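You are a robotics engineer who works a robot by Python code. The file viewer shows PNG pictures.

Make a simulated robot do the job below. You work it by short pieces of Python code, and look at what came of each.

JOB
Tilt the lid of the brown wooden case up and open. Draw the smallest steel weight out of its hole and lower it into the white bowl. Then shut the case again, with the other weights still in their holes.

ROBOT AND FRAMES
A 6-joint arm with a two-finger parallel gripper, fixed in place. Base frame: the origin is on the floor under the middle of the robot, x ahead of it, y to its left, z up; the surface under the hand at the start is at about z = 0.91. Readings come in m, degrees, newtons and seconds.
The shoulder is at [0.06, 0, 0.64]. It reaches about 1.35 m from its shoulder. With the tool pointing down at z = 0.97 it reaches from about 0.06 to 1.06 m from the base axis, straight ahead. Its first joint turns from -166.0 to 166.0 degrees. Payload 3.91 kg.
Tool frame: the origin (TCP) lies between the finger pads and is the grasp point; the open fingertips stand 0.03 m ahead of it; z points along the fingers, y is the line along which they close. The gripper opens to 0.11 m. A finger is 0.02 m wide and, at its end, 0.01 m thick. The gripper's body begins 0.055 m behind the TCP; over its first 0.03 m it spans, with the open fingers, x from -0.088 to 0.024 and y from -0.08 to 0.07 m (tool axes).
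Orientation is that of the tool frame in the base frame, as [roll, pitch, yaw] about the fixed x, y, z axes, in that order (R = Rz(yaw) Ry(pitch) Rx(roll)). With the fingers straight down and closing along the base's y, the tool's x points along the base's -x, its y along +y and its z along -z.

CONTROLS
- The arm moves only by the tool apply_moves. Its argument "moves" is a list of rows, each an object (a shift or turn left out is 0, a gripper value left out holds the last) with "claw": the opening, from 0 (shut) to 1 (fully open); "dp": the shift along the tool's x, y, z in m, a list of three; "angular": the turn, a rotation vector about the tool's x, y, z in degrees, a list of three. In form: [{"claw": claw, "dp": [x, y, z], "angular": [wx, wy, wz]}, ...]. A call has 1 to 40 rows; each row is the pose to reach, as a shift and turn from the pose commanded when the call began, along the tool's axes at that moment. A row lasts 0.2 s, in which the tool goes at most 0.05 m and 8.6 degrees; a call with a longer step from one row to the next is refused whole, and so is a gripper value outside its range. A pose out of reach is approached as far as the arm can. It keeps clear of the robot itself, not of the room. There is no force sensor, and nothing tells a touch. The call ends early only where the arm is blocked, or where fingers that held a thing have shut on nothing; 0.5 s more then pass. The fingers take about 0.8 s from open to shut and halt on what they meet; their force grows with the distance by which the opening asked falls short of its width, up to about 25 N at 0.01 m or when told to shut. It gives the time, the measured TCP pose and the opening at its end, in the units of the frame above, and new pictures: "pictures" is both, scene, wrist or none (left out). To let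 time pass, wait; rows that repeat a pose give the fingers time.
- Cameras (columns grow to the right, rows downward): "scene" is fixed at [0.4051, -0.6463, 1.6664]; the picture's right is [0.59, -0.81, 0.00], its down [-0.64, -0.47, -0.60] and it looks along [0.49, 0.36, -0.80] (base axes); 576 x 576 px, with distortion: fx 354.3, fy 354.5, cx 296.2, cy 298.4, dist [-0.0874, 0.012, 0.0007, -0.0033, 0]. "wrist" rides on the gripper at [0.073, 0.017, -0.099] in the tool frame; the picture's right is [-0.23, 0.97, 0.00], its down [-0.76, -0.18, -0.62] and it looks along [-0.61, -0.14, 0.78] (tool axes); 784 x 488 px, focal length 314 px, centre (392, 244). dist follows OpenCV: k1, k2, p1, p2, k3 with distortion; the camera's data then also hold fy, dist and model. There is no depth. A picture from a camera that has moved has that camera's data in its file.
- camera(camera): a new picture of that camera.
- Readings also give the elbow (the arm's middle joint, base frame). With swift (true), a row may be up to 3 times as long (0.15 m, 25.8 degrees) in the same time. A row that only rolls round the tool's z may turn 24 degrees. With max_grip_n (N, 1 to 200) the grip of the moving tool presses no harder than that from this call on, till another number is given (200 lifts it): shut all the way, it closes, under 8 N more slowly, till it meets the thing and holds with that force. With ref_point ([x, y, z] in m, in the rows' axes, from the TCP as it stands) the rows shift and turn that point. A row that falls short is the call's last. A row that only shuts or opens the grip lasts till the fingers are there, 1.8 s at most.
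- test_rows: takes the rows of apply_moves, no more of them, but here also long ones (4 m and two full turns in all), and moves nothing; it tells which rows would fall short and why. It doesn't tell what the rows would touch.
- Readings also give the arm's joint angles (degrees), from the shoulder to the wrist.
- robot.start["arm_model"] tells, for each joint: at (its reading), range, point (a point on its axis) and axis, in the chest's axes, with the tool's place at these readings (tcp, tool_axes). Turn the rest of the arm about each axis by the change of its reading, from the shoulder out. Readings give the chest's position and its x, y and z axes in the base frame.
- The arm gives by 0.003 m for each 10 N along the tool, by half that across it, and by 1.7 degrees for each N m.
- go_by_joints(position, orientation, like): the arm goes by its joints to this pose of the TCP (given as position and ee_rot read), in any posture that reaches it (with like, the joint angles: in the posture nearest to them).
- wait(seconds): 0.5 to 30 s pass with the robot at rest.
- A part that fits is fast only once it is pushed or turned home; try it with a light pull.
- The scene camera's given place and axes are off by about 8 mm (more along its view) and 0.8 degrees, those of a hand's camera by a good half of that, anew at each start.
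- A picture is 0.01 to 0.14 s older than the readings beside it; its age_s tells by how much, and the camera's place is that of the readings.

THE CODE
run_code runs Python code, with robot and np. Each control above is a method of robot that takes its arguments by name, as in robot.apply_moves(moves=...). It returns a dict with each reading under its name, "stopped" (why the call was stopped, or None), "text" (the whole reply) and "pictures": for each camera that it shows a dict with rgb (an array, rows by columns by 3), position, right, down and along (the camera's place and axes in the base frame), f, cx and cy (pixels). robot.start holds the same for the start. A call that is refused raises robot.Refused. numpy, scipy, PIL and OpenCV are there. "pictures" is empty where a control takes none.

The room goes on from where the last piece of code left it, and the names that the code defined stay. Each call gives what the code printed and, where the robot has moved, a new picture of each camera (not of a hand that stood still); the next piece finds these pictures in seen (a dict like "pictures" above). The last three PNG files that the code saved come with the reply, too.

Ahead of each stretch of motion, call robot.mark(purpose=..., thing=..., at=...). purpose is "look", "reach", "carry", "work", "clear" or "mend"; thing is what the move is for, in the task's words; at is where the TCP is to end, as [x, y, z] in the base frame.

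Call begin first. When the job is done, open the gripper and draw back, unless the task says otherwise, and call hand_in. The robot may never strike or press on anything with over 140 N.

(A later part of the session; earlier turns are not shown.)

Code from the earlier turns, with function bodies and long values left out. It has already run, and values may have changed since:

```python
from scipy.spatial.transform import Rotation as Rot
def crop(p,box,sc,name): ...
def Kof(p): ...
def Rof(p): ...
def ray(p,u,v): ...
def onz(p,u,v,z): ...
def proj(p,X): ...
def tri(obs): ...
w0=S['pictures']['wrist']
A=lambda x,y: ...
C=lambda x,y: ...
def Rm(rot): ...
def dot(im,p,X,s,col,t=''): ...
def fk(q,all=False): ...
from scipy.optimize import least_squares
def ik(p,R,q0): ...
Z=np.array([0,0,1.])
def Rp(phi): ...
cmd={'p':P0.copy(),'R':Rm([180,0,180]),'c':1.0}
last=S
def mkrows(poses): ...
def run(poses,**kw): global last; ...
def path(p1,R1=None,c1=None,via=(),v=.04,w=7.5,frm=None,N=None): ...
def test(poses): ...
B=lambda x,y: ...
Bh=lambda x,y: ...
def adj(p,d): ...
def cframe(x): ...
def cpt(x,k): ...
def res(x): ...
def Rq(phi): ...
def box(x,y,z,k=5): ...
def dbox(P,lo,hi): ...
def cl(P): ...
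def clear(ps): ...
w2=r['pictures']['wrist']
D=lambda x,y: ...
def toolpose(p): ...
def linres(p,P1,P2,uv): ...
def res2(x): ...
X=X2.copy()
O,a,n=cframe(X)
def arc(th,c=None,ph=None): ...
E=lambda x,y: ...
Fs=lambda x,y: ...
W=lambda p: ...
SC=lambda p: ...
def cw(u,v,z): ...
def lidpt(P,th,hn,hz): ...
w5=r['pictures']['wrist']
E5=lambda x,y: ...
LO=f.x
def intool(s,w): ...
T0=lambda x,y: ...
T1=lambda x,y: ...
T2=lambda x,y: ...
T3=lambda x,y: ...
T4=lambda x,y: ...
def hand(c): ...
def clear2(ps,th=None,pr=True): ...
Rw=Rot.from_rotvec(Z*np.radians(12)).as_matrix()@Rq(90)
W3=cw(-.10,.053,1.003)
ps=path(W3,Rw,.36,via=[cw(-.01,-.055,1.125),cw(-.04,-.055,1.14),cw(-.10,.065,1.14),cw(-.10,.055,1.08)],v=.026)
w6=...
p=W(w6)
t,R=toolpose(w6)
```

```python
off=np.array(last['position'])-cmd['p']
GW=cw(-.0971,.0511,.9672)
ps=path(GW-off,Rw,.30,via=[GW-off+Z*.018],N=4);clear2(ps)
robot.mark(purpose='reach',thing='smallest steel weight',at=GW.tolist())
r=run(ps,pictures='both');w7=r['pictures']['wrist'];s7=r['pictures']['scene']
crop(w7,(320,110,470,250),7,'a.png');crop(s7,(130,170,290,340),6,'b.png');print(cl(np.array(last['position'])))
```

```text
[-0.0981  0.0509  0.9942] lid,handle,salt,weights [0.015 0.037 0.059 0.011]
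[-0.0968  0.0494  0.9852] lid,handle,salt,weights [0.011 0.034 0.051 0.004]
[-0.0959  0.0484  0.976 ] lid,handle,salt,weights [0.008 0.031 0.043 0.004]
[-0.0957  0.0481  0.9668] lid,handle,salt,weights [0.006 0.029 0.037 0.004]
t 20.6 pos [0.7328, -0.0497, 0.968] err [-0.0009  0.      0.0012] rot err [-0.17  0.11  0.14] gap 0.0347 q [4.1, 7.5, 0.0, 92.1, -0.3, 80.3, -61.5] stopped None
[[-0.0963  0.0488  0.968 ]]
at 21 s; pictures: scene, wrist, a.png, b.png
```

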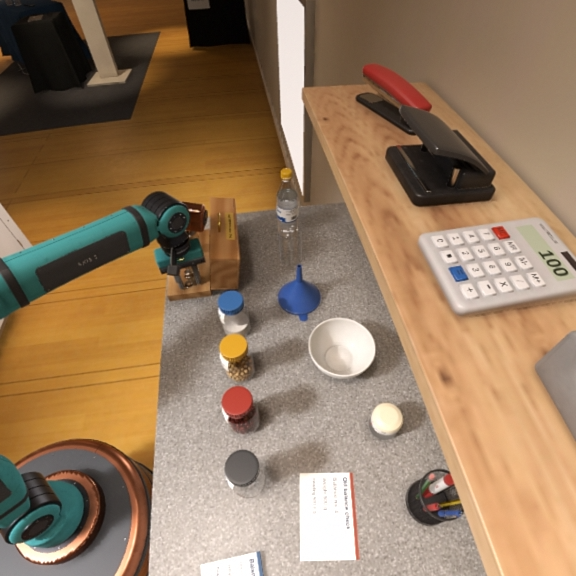

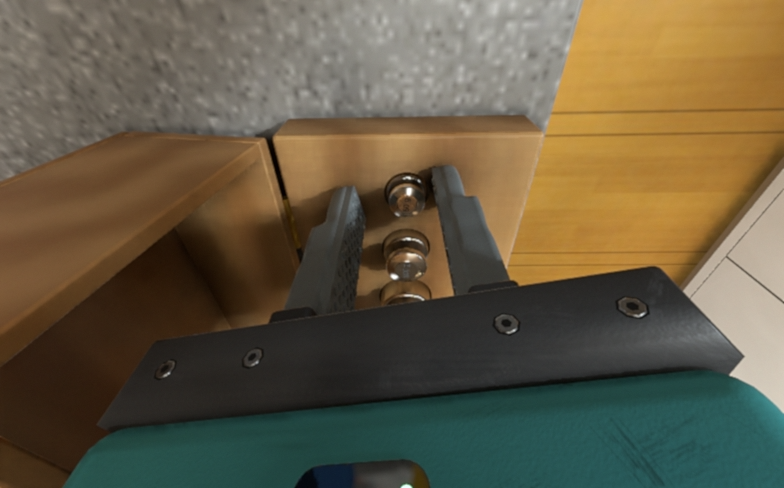

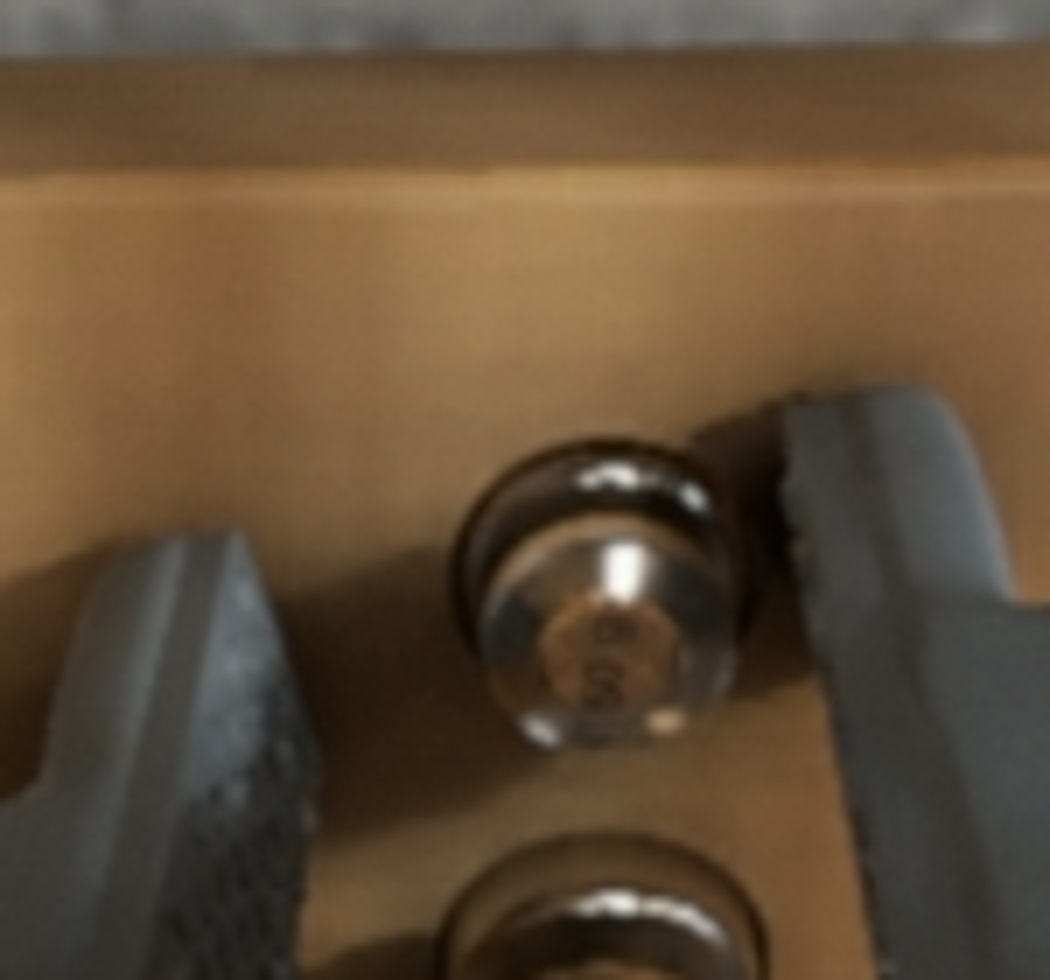

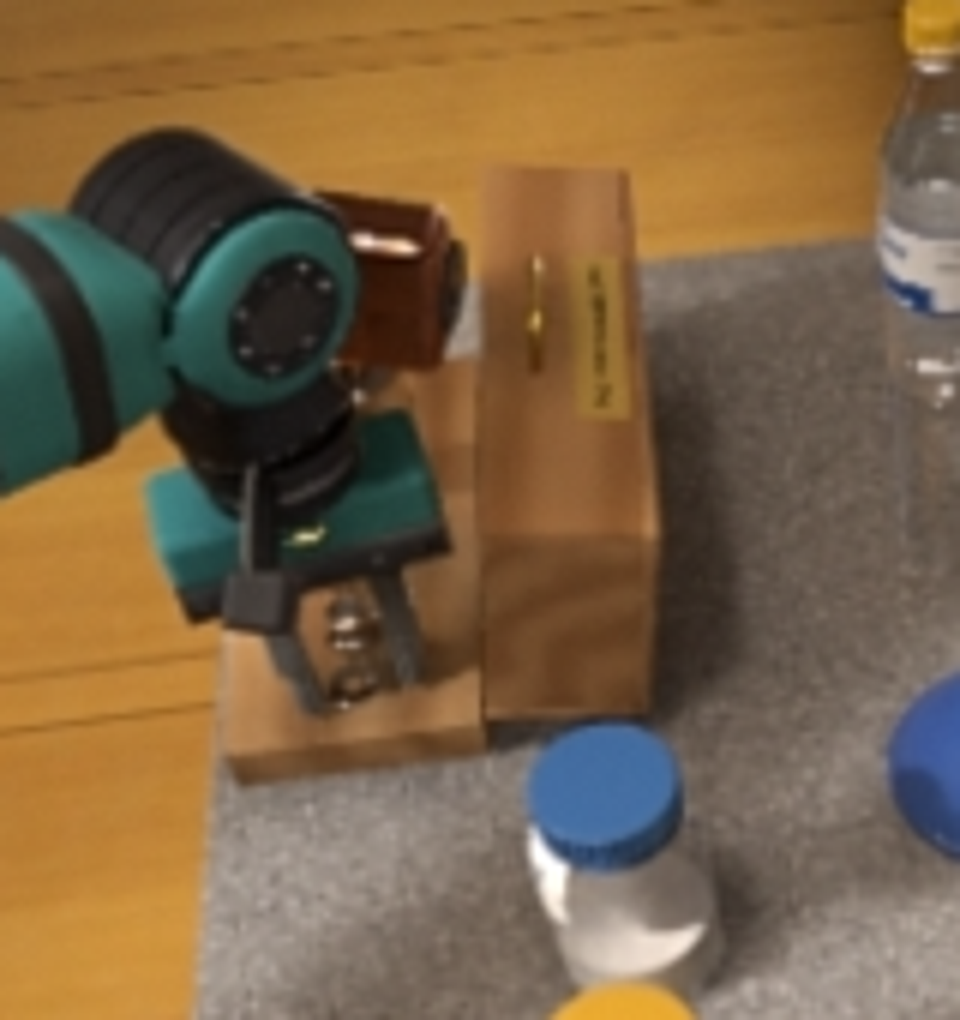

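```python
H7=lambda x,y:(320+x/7-.5,110+y/7-.5)
P,e=tri([(W(w6),*D(462,587)),(W(w7),*H7(607,660))]);print(cl(P),e,cl(onz(W(w7),*H7(607,660),.948)))
t,R=toolpose(w7);k=onz(W(w7),*H7(607,660),.948);d=k-t;d[2]=0;print(d,R.T@(k-t))
G2=cmd['p']+d
robot.mark(purpose='reach',thing='smallest steel weight',at=G2.tolist())
r=run([(G2,Rw,.24),(G2,Rw,0.)],max_grip_n=12,pictures='wrist');w8=r['pictures']['wrist']
crop(w8,(320,110,470,250),7,'a.png');print(cl(np.array(last['position'])))
# bowl
crop(s7,(295,305,390,395),10,'b.png')
```

```text
[[-0.1007  0.0514  0.9549]] [0.0003, 0.0003] [[-0.0967  0.052   0.948 ]]
[-0.0039  0.0016  0.    ] [0.0006 0.0041 0.0199]
t 22.0 pos [0.73, -0.0483, 0.9685] err [ 0.0002 -0.0001  0.0017] rot err [-0.03  0.14  0.14] gap 0.0154 q [4.0, 7.2, 0.0, 92.5, -0.1, 80.3, -61.5] stopped None
[[-0.0972  0.0517  0.9685]]
at 22 s; pictures: scene, wrist, a.png, b.png
```

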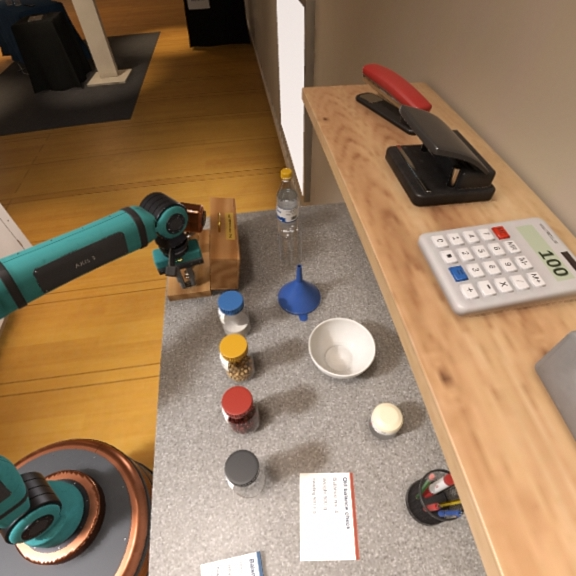

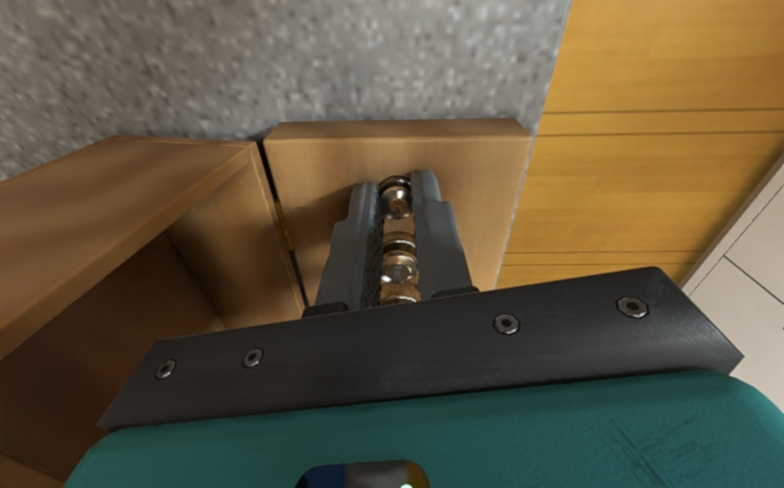

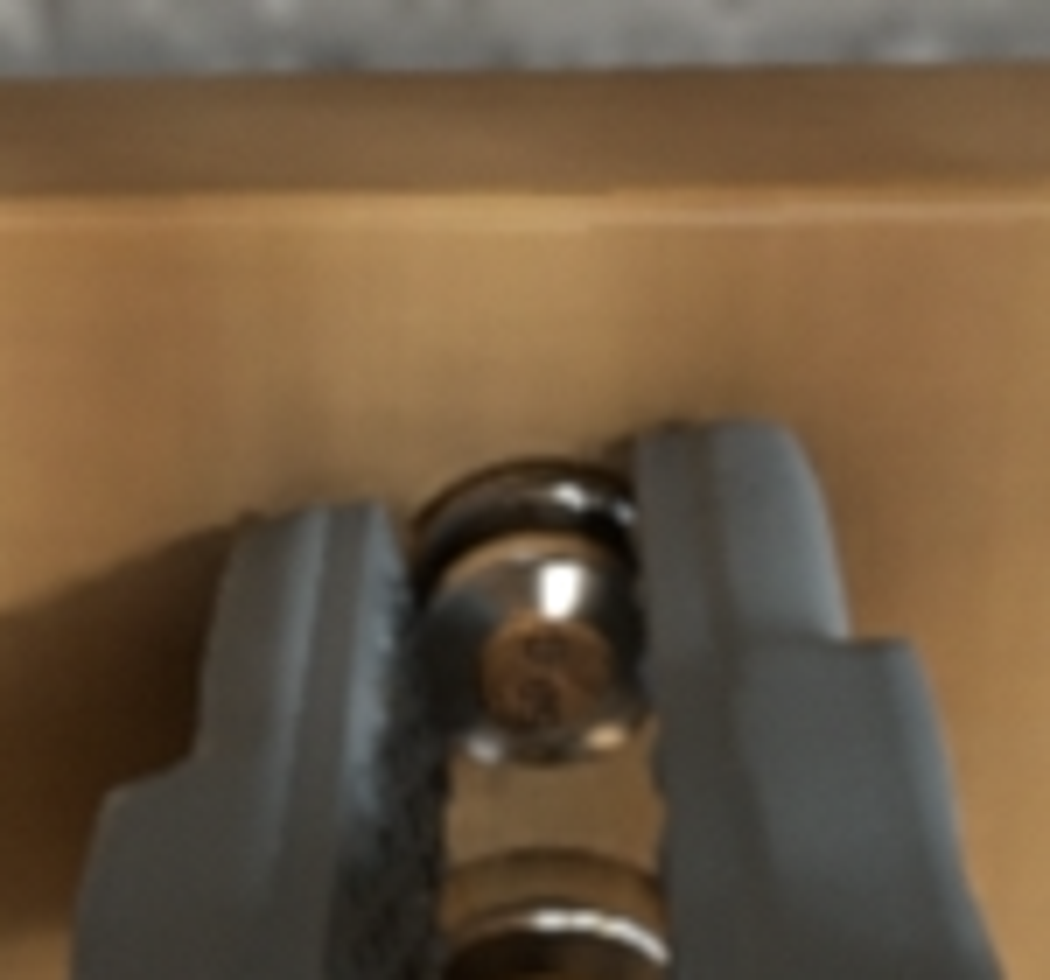

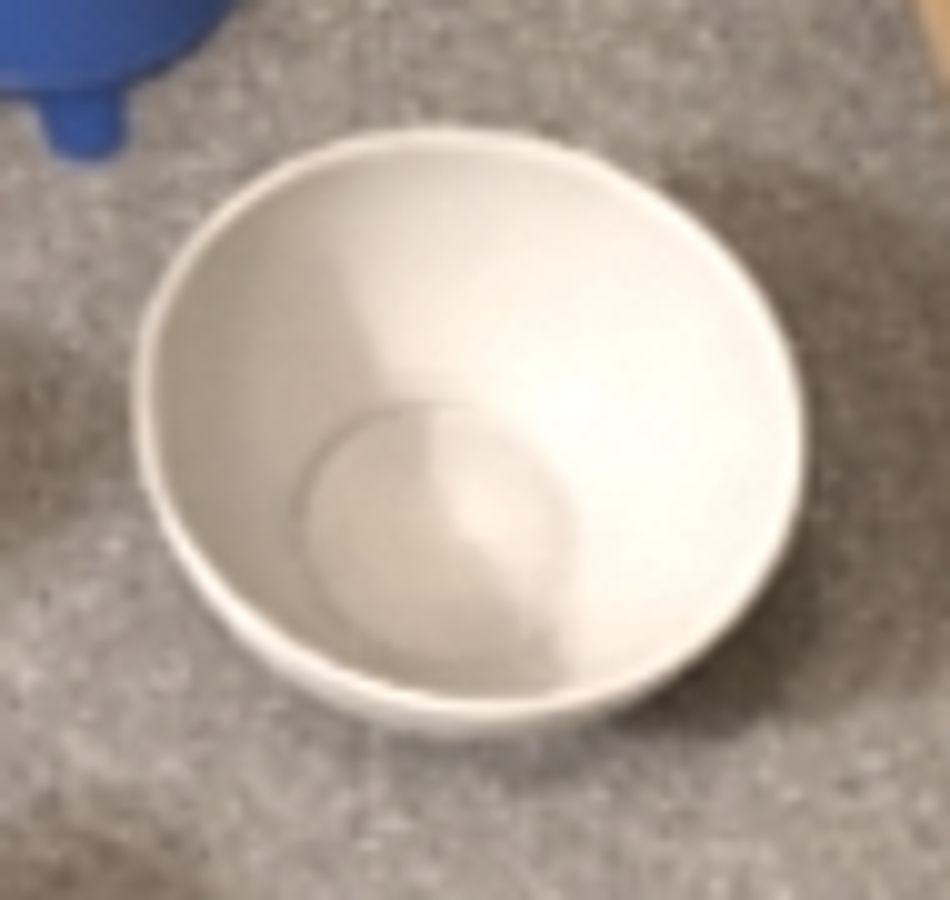

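```python
s=SC(s7)
wl=[cl(onz(W(w0),*q,.9128))[0] for q in[(3,178),(150,234),(330,302)]];print('wall',wl)
wn=np.mean([x[1] for x in wl])
def onn(p,u,v,nn):
    o,d=ray(p,u,v);return o+d*(nn-(o-O)@n)/(d@n)
sb=onn(s,432,83,wn);print('shelf back',cl(sb),cl(onn(s,575,232,wn)),'front',[cl(onz(s,*q,sb[2])) for q in[(303,89),(400,305),(508,575)]])
print('shelf under corner',cl(onn(W(w2),45,91,wn)))
K=lambda x,y:(295+x/10-.5,305+y/10-.5)
def circ(p,uv,z):
    pts=np.array([onz(p,*q,z) for q in uv]);f=least_squares(lambda x:np.linalg.norm(pts[:,:2]-x[:2],axis=1)-x[2],[*pts.mean(0)[:2],.03]);return f.x
rim=[K(*q) for q in[(133,390),(440,125),(803,440),(480,722),(220,200),(700,205),(720,620),(230,620)]];bot=[K(*q) for q in[(297,520),(425,400),(575,535),(440,662),(335,435),(335,620)]]
print('bottom',circ(s,bot,.919),[(z,circ(s,rim,z)) for z in(.96,.97,.98)])
bc=circ(s,bot,.919);print('bowl',cl([bc[0],bc[1],.919]))
for nm,(b,t) in dict(funnel=((299,297),(299,265)),salt=((237,324),(231,302)),yellow=((240,369),(234,345)),red=((243,419),(237,402)),cream=((385,425),(387,417))).items():
    P=onz(s,*b,.9128);o,d=ray(s,*t);k=((P-o)[:2]@d[:2])/(d[:2]@d[:2]);print(nm,cl(P),(o+k*d)[2])
```

```text
wall [array([-1.0662, -0.4823,  0.9128]), array([-0.876 , -0.4832,  0.9128]), array([-0.557 , -0.4832,  0.9128])]
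shelf back [[-0.1204 -0.4829  1.4255]] [[-0.5179 -0.4829  1.4234]] front [array([[-0.124 , -0.2473,  1.4255]]), array([[-0.5824, -0.2511,  1.4255]]), array([[-0.7773, -0.2524,  1.4255]])]
shelf under corner [[-0.0788 -0.4829  1.3819]]
bottom [ 0.7879 -0.484   0.0341] [(0.96, array([ 0.7992, -0.4811,  0.0782])), (0.97, array([ 0.7936, -0.4833,  0.0771])), (0.98, array([ 0.7881, -0.4856,  0.076 ]))]
bowl [[-0.3666 -0.2956  0.919 ]]
funnel [[-0.1682 -0.2348  0.9128]] 1.039019750183121
salt [[-0.2286 -0.0642  0.9128]] 1.0067114075003638
yellow [[-0.3562 -0.0634  0.9128]] 1.0233300228233988
red [[-0.476  -0.0615  0.9128]] 1.01070814997649
cream [[-0.5395 -0.3598  0.9128]] 0.9547223932269833
at 22 s; pictures: none, as the robot has not moved
```

```python
p0=cmd['p'].copy()
ps=[(p0+Z*h,Rw,None) for h in(.004,.010,.018,.028,.042,.058)]
robot.mark(purpose='carry',thing='smallest steel weight',at=ps[-1][0].tolist())
r=run(ps,pictures='both');w9=r['pictures']['wrist'];s9=r['pictures']['scene']
crop(w9,(320,110,470,250),7,'a.png');crop(s9,(150,240,230,320),12,'b.png')
```

```text
t 23.7 pos [0.7284, -0.0471, 1.0249] err [-0.0014  0.0011  0.0001] rot err [-0.08  0.05  0.04] gap 0.0154 q [4.0, 6.8, 0.0, 86.9, 0.0, 86.2, -61.5] stopped None
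at 24 s; pictures: scene, wrist, a.png, b.png
```

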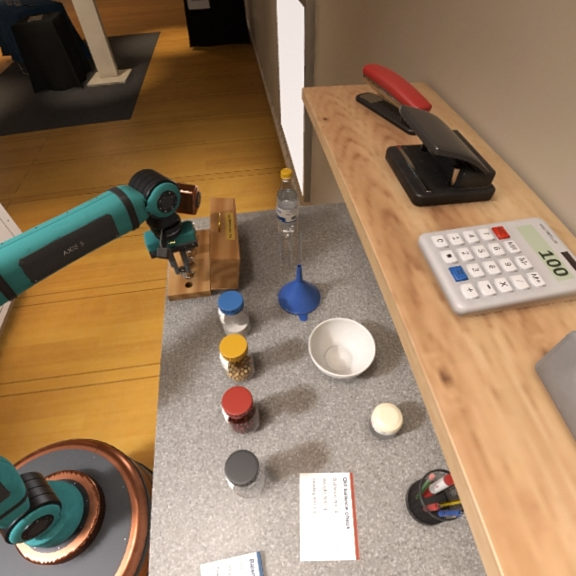

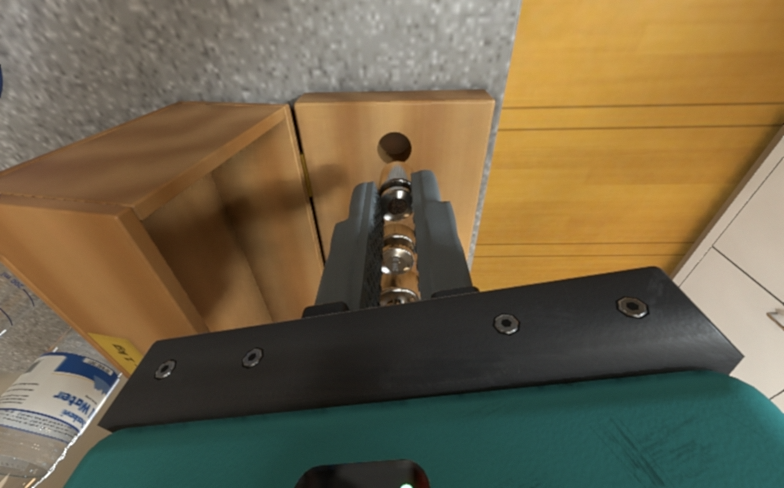

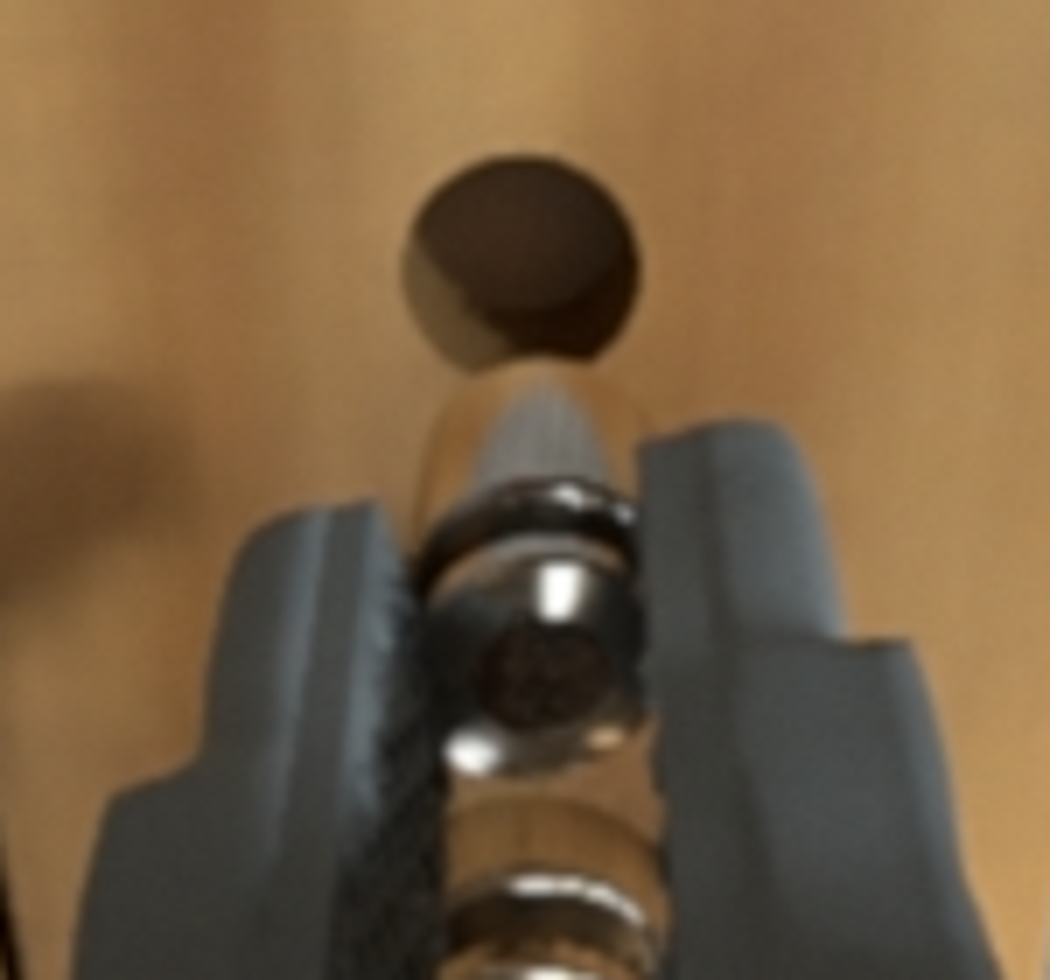

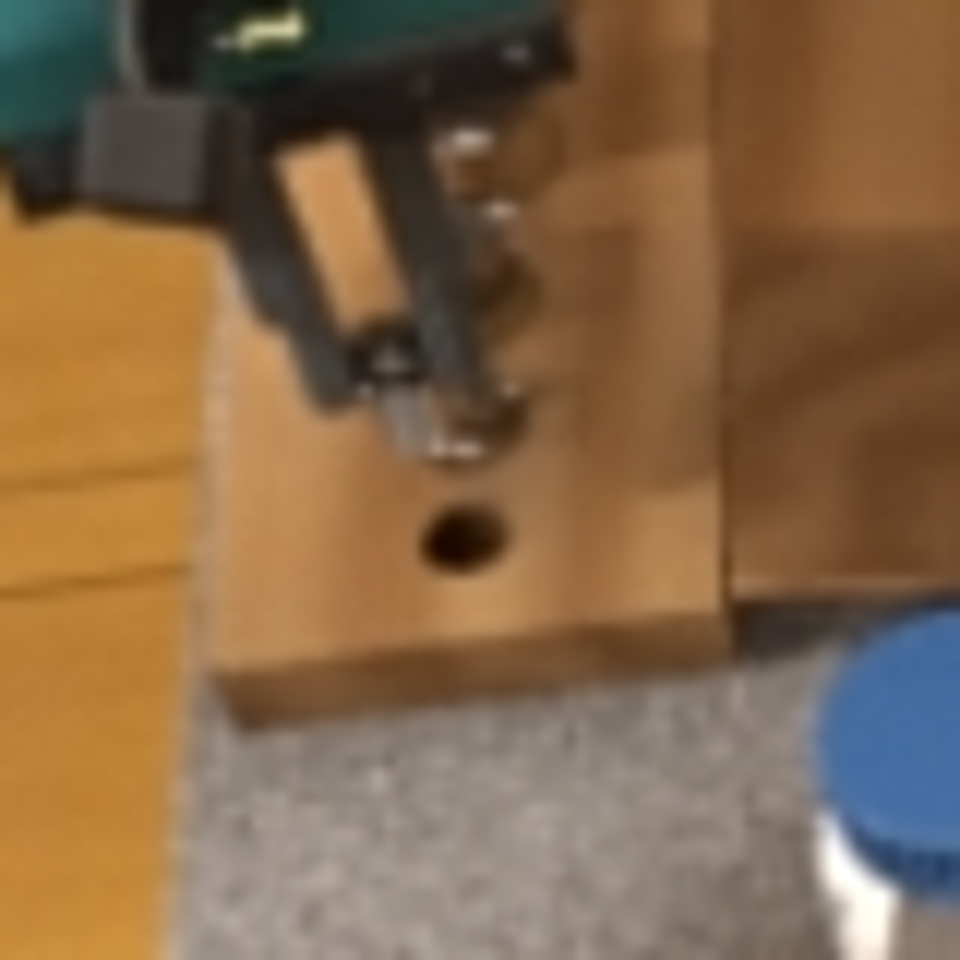

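```python
t,R=toolpose(w9);o,d=ray(W(w9),*H7(540,354));o=R.T@(o-t);d=R.T@d;print('weight bottom edge in tool',o+d*(.0095-o[0])/d[0])
W4=cw(-.367,-.299,1.04)
ps=path(W4,Rw,None,via=[cw(-.11,.055,1.13),cw(-.24,-.02,1.11),cw(-.36,-.29,1.10)],v=.03)
def clear3(ps,held=True):
    m=1;q=last['joint angles']
    for p,R,c in ps:
        h=hand(.14 if c is None else c)
        if held:h=np.vstack([h,box((-.01,.01),(-.01,.01),(.03,.055))])
        Pw=p+h@R.T;P=cl(Pw);L=cl(lidpt(Pw,-LO[0],LO[1],LO[2]));q,e=ik(p,R,q);pts=fk(q,True)[2]
        arm=cl(np.linspace(pts[4],pts[5],10))
        d=[dbox(L,(-.124,0,.9376),(.124,.113,1.008)),dbox(P,(-.65,-.105,.91),(-.19,-.025,1.025)),dbox(P,(-.19,-.26,.91),(-.15,-.21,1.045)),dbox(P,(-.07,-.32,.91),(.16,-.17,1.14)),dbox(arm,(-2,-.5,1.38),(-.07,-.245,1.43))-.06]
        m=min(m,*d);print(cl(p)[0],'lid,jars,funnel,bottle,shelf',np.round(d,3))
    return m
if clear3(ps)>.02:
    robot.mark(purpose='carry',thing='smallest steel weight',at=W4.tolist())
    r=run(ps,pictures='both');w10=r['pictures']['wrist'];s10=r['pictures']['scene']
    crop(w10,(230,0,570,320),3,'a.png');crop(s10,(260,260,420,420),6,'b.png')
```

```text
weight bottom edge in tool [0.0095 0.002  0.0477]
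[-0.1051  0.0499  1.053 ] lid,jars,funnel,bottle,shelf [0.053 0.096 0.207 0.151 0.259]
[-0.1215  0.0403  1.0751] lid,jars,funnel,bottle,shelf [0.049 0.08  0.204 0.143 0.242]
[-0.142   0.0243  1.0888] lid,jars,funnel,bottle,shelf [0.04  0.056 0.195 0.13  0.223]
[-0.1628  0.005   1.0966] lid,jars,funnel,bottle,shelf [0.035 0.031 0.183 0.115 0.202]
[-0.183  -0.0161  1.1008] lid,jars,funnel,bottle,shelf [0.047 0.021 0.17  0.101 0.181]
[-0.2024 -0.0382  1.1028] lid,jars,funnel,bottle,shelf [0.066 0.023 0.156 0.087 0.159]
[-0.2209 -0.0611  1.1033] lid,jars,funnel,bottle,shelf [0.085 0.023 0.137 0.075 0.137]
[-0.2387 -0.0846  1.1027] lid,jars,funnel,bottle,shelf [0.103 0.023 0.119 0.072 0.116]
[-0.2558 -0.1086  1.1011] lid,jars,funnel,bottle,shelf [0.121 0.021 0.104 0.079 0.095]
[-0.2722 -0.133   1.0987] lid,jars,funnel,bottle,shelf [0.142 0.025 0.095 0.092 0.076]
[-0.2881 -0.1576  1.0956] lid,jars,funnel,bottle,shelf [0.16  0.044 0.095 0.105 0.058]
[-0.3034 -0.1825  1.0916] lid,jars,funnel,bottle,shelf [0.172 0.067 0.102 0.119 0.044]
[-0.318  -0.2076  1.0867] lid,jars,funnel,bottle,shelf [0.188 0.089 0.115 0.131 0.036]
[-0.3321 -0.2328  1.0805] lid,jars,funnel,bottle,shelf [0.205 0.111 0.122 0.144 0.035]
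[-0.3456 -0.2578  1.0725] lid,jars,funnel,bottle,shelf [0.224 0.135 0.12  0.156 0.042]
[-0.358  -0.2818  1.061 ] lid,jars,funnel,bottle,shelf [0.242 0.144 0.118 0.169 0.054]
[-0.367 -0.299  1.04 ] lid,jars,funnel,bottle,shelf [0.251 0.146 0.11  0.181 0.075]
t 27.7 pos [0.7879, -0.486, 1.0432] err [-0.0021  0.0007  0.0032] rot err [-0.03  0.14  0.04] gap 0.0154 q [33.8, 29.6, 0.0, 52.6, 0.0, 97.5, -91.2] stopped None
at 28 s; pictures: scene, wrist, a.png, b.png
```

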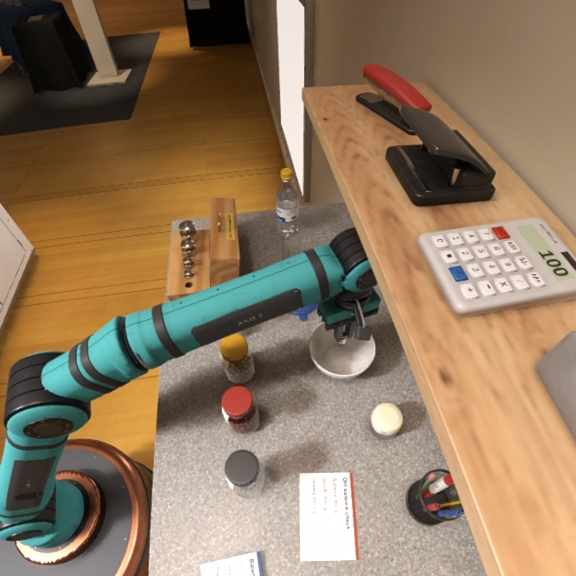

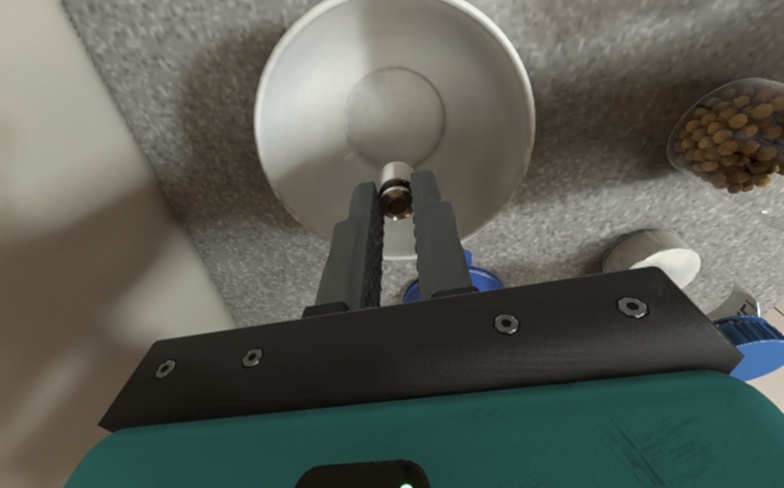

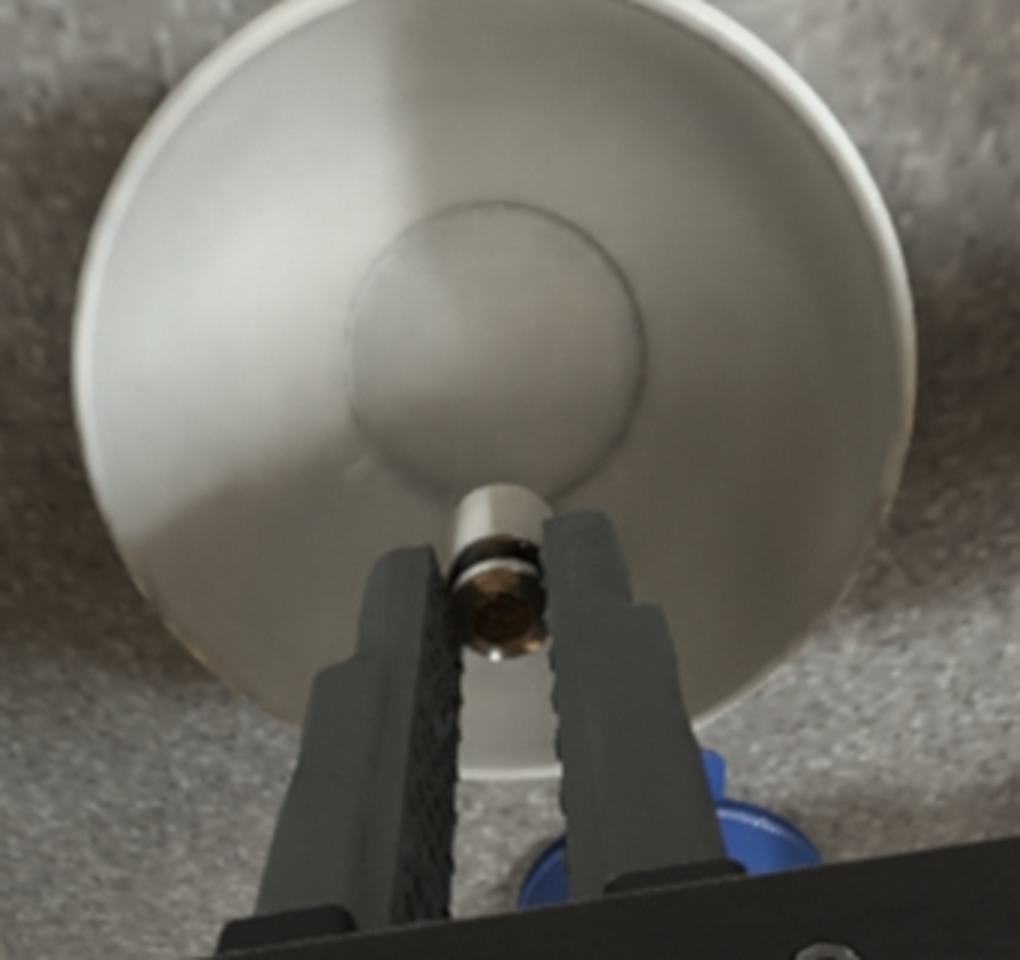

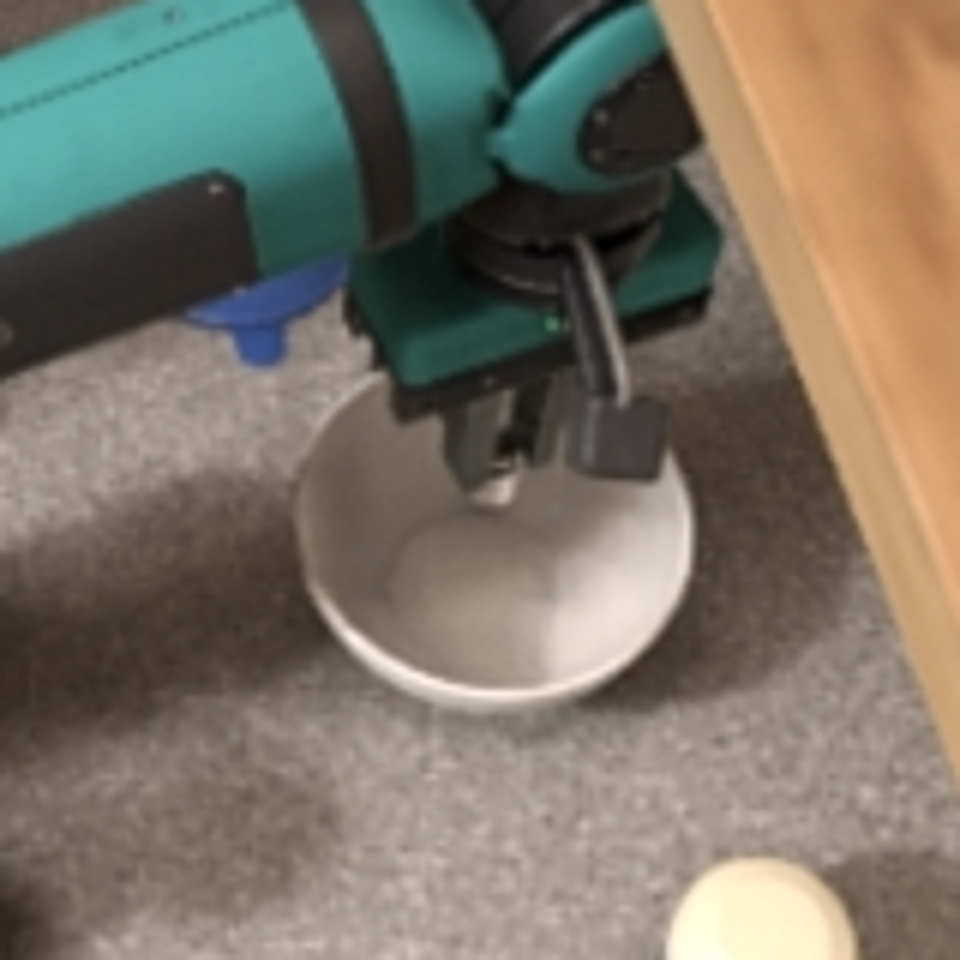

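```python
M=lambda x,y:(230+x/3-.5,y/3-.5)
b2=[M(*q) for q in[(348,350),(495,202),(646,355),(395,240),(600,245),(610,455),(390,460)]]
r2_=[M(*q) for q in[(72,370),(917,360),(275,3),(715,3),(510,781),(160,620),(835,610)]]
for z in(.914,.917,.92,.925):print(z,circ(W(w10),b2,z),circ(s,bot,z))
for z in(.97,.975,.98,.985):print(z,circ(W(w10),r2_,z),circ(s,rim,z))
print([cl(onz(W(w10),*q,.9128)) for q in[(62,3),(160,195),(232,320)]])
```

```text
0.914 [ 0.7865 -0.4888  0.0351] [ 0.7904 -0.4829  0.0343]
0.917 [ 0.7858 -0.4895  0.0346] [ 0.7889 -0.4836  0.0342]
0.92 [ 0.7851 -0.4902  0.0342] [ 0.7874 -0.4842  0.034 ]
0.925 [ 0.784  -0.4913  0.0334] [ 0.7849 -0.4852  0.0338]
0.97 [ 0.7887 -0.488   0.0781] [ 0.7936 -0.4833  0.0771]
0.975 [ 0.7871 -0.4895  0.0759] [ 0.7909 -0.4845  0.0765]
0.98 [ 0.7856 -0.491   0.0736] [ 0.7881 -0.4856  0.076 ]
0.985 [ 0.7841 -0.4926  0.0713] [ 0.7853 -0.4867  0.0754]
[array([[-0.4424, -0.4898,  0.9128]]), array([[-0.3158, -0.4944,  0.9128]]), array([[-0.1502, -0.4908,  0.9128]])]
at 28 s; pictures: none, as the robot has not moved
```

```python
PB=np.array([.7865,-.490,.9668])
p0=cmd['p'].copy()
ps=[(p0+(PB-p0)*f,Rw,None) for f in(.2,.45,.66,.82,.92,.97,1)]
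robot.mark(purpose='carry',thing='smallest steel weight',at=PB.tolist())
r=run(ps,pictures='both');w11=r['pictures']['wrist'];s11=r['pictures']['scene']
crop(w11,(310,90,490,260),6,'a.png');crop(s11,(260,260,420,420),6,'b.png')
```

```text
t 29.8 pos [0.785, -0.4904, 0.9694] err [-0.0015 -0.0004  0.0026] rot err [-0.03  0.14  0.04] gap 0.0154 q [34.1, 28.3, 0.0, 62.5, 0.0, 89.0, -91.5] stopped None
at 30 s; pictures: scene, wrist, a.png, b.png
```

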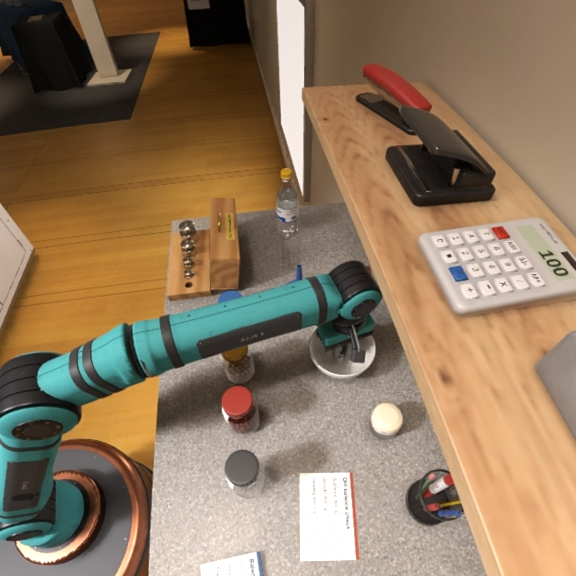

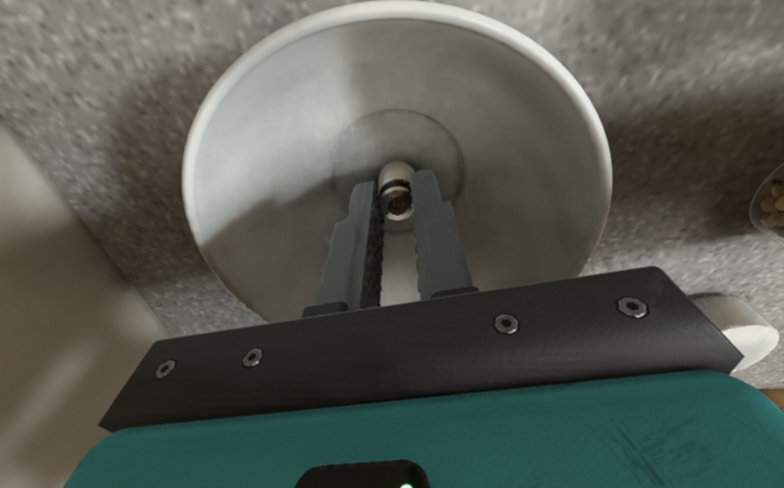

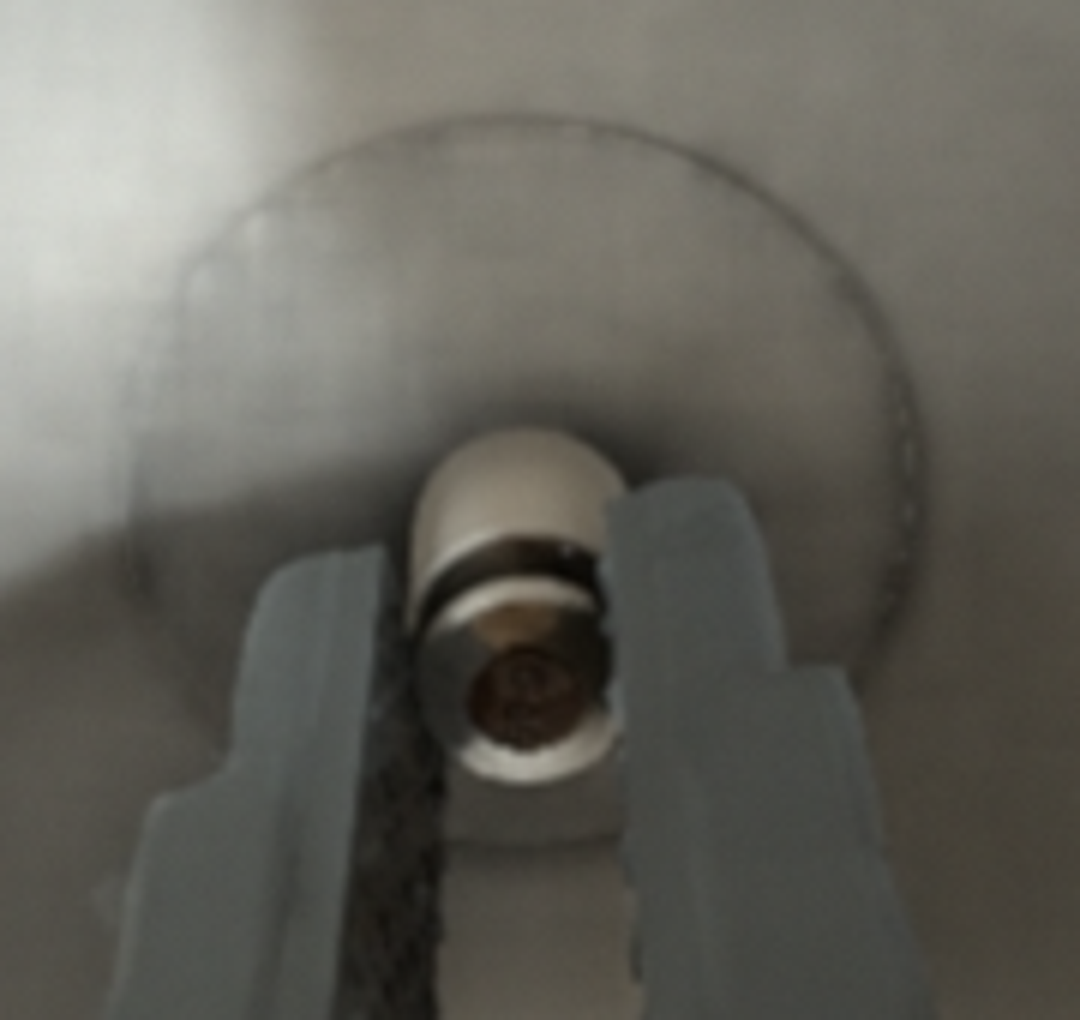

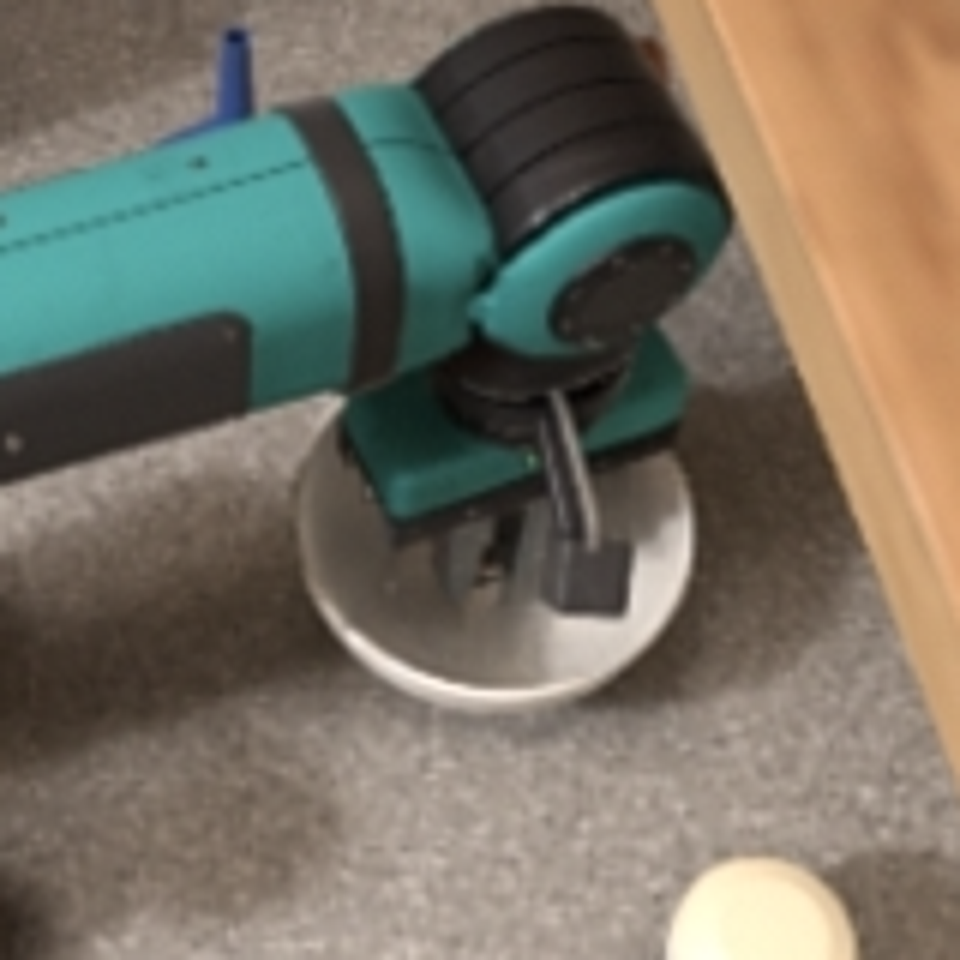

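```python
N_=lambda x,y:(310+x/6-.5,90+y/6-.5)
b3=[N_(*q) for q in[(127,470),(520,118),(918,460),(255,205),(780,205),(530,845),(890,610),(145,600)]]
for z in(.914,.917,.92,.923):print(z,circ(W(w10),b2,z),circ(W(w11),b3,z))
```

```text
0.914 [ 0.7865 -0.4888  0.0351] [ 0.7884 -0.4878  0.0354]
0.917 [ 0.7858 -0.4895  0.0346] [ 0.7874 -0.4889  0.0347]
0.92 [ 0.7851 -0.4902  0.0342] [ 0.7863 -0.49    0.034 ]
0.923 [ 0.7845 -0.4909  0.0337] [ 0.7853 -0.4911  0.0333]
at 30 s; pictures: none, as the robot has not moved
```

```python
p1=cmd['p']-Z*.003
robot.mark(purpose='carry',thing='smallest steel weight',at=p1.tolist())
r=run([(p1,Rw,None)])
up=p1+Z*.075
robot.mark(purpose='clear',thing='smallest steel weight',at=up.tolist())
r=run([(p1,Rw,.33),(p1+Z*.012,Rw,.33),(p1+Z*.04,Rw,.33),(up,Rw,.33)],pictures='both');w12=r['pictures']['wrist'];s12=r['pictures']['scene']
crop(w12,(310,50,490,220),6,'a.png');crop(s12,(260,260,420,420),6,'b.png')
```

```text
t 30.4 pos [0.7844, -0.4879, 0.9678] err [-0.0021  0.0021  0.004 ] rot err [-0.08  0.05  0.04] gap 0.0154 q [34.0, 28.2, 0.0, 62.8, 0.0, 88.8, -91.5] stopped None
t 32.0 pos [0.7847, -0.4873, 1.0414] err [-0.0018  0.0027  0.0026] rot err [0.16 0.25 0.04] gap 0.0363 q [33.9, 29.3, 0.0, 53.2, 0.0, 97.4, -91.4] stopped None
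at 32 s; pictures: scene, wrist, a.png, b.png
```

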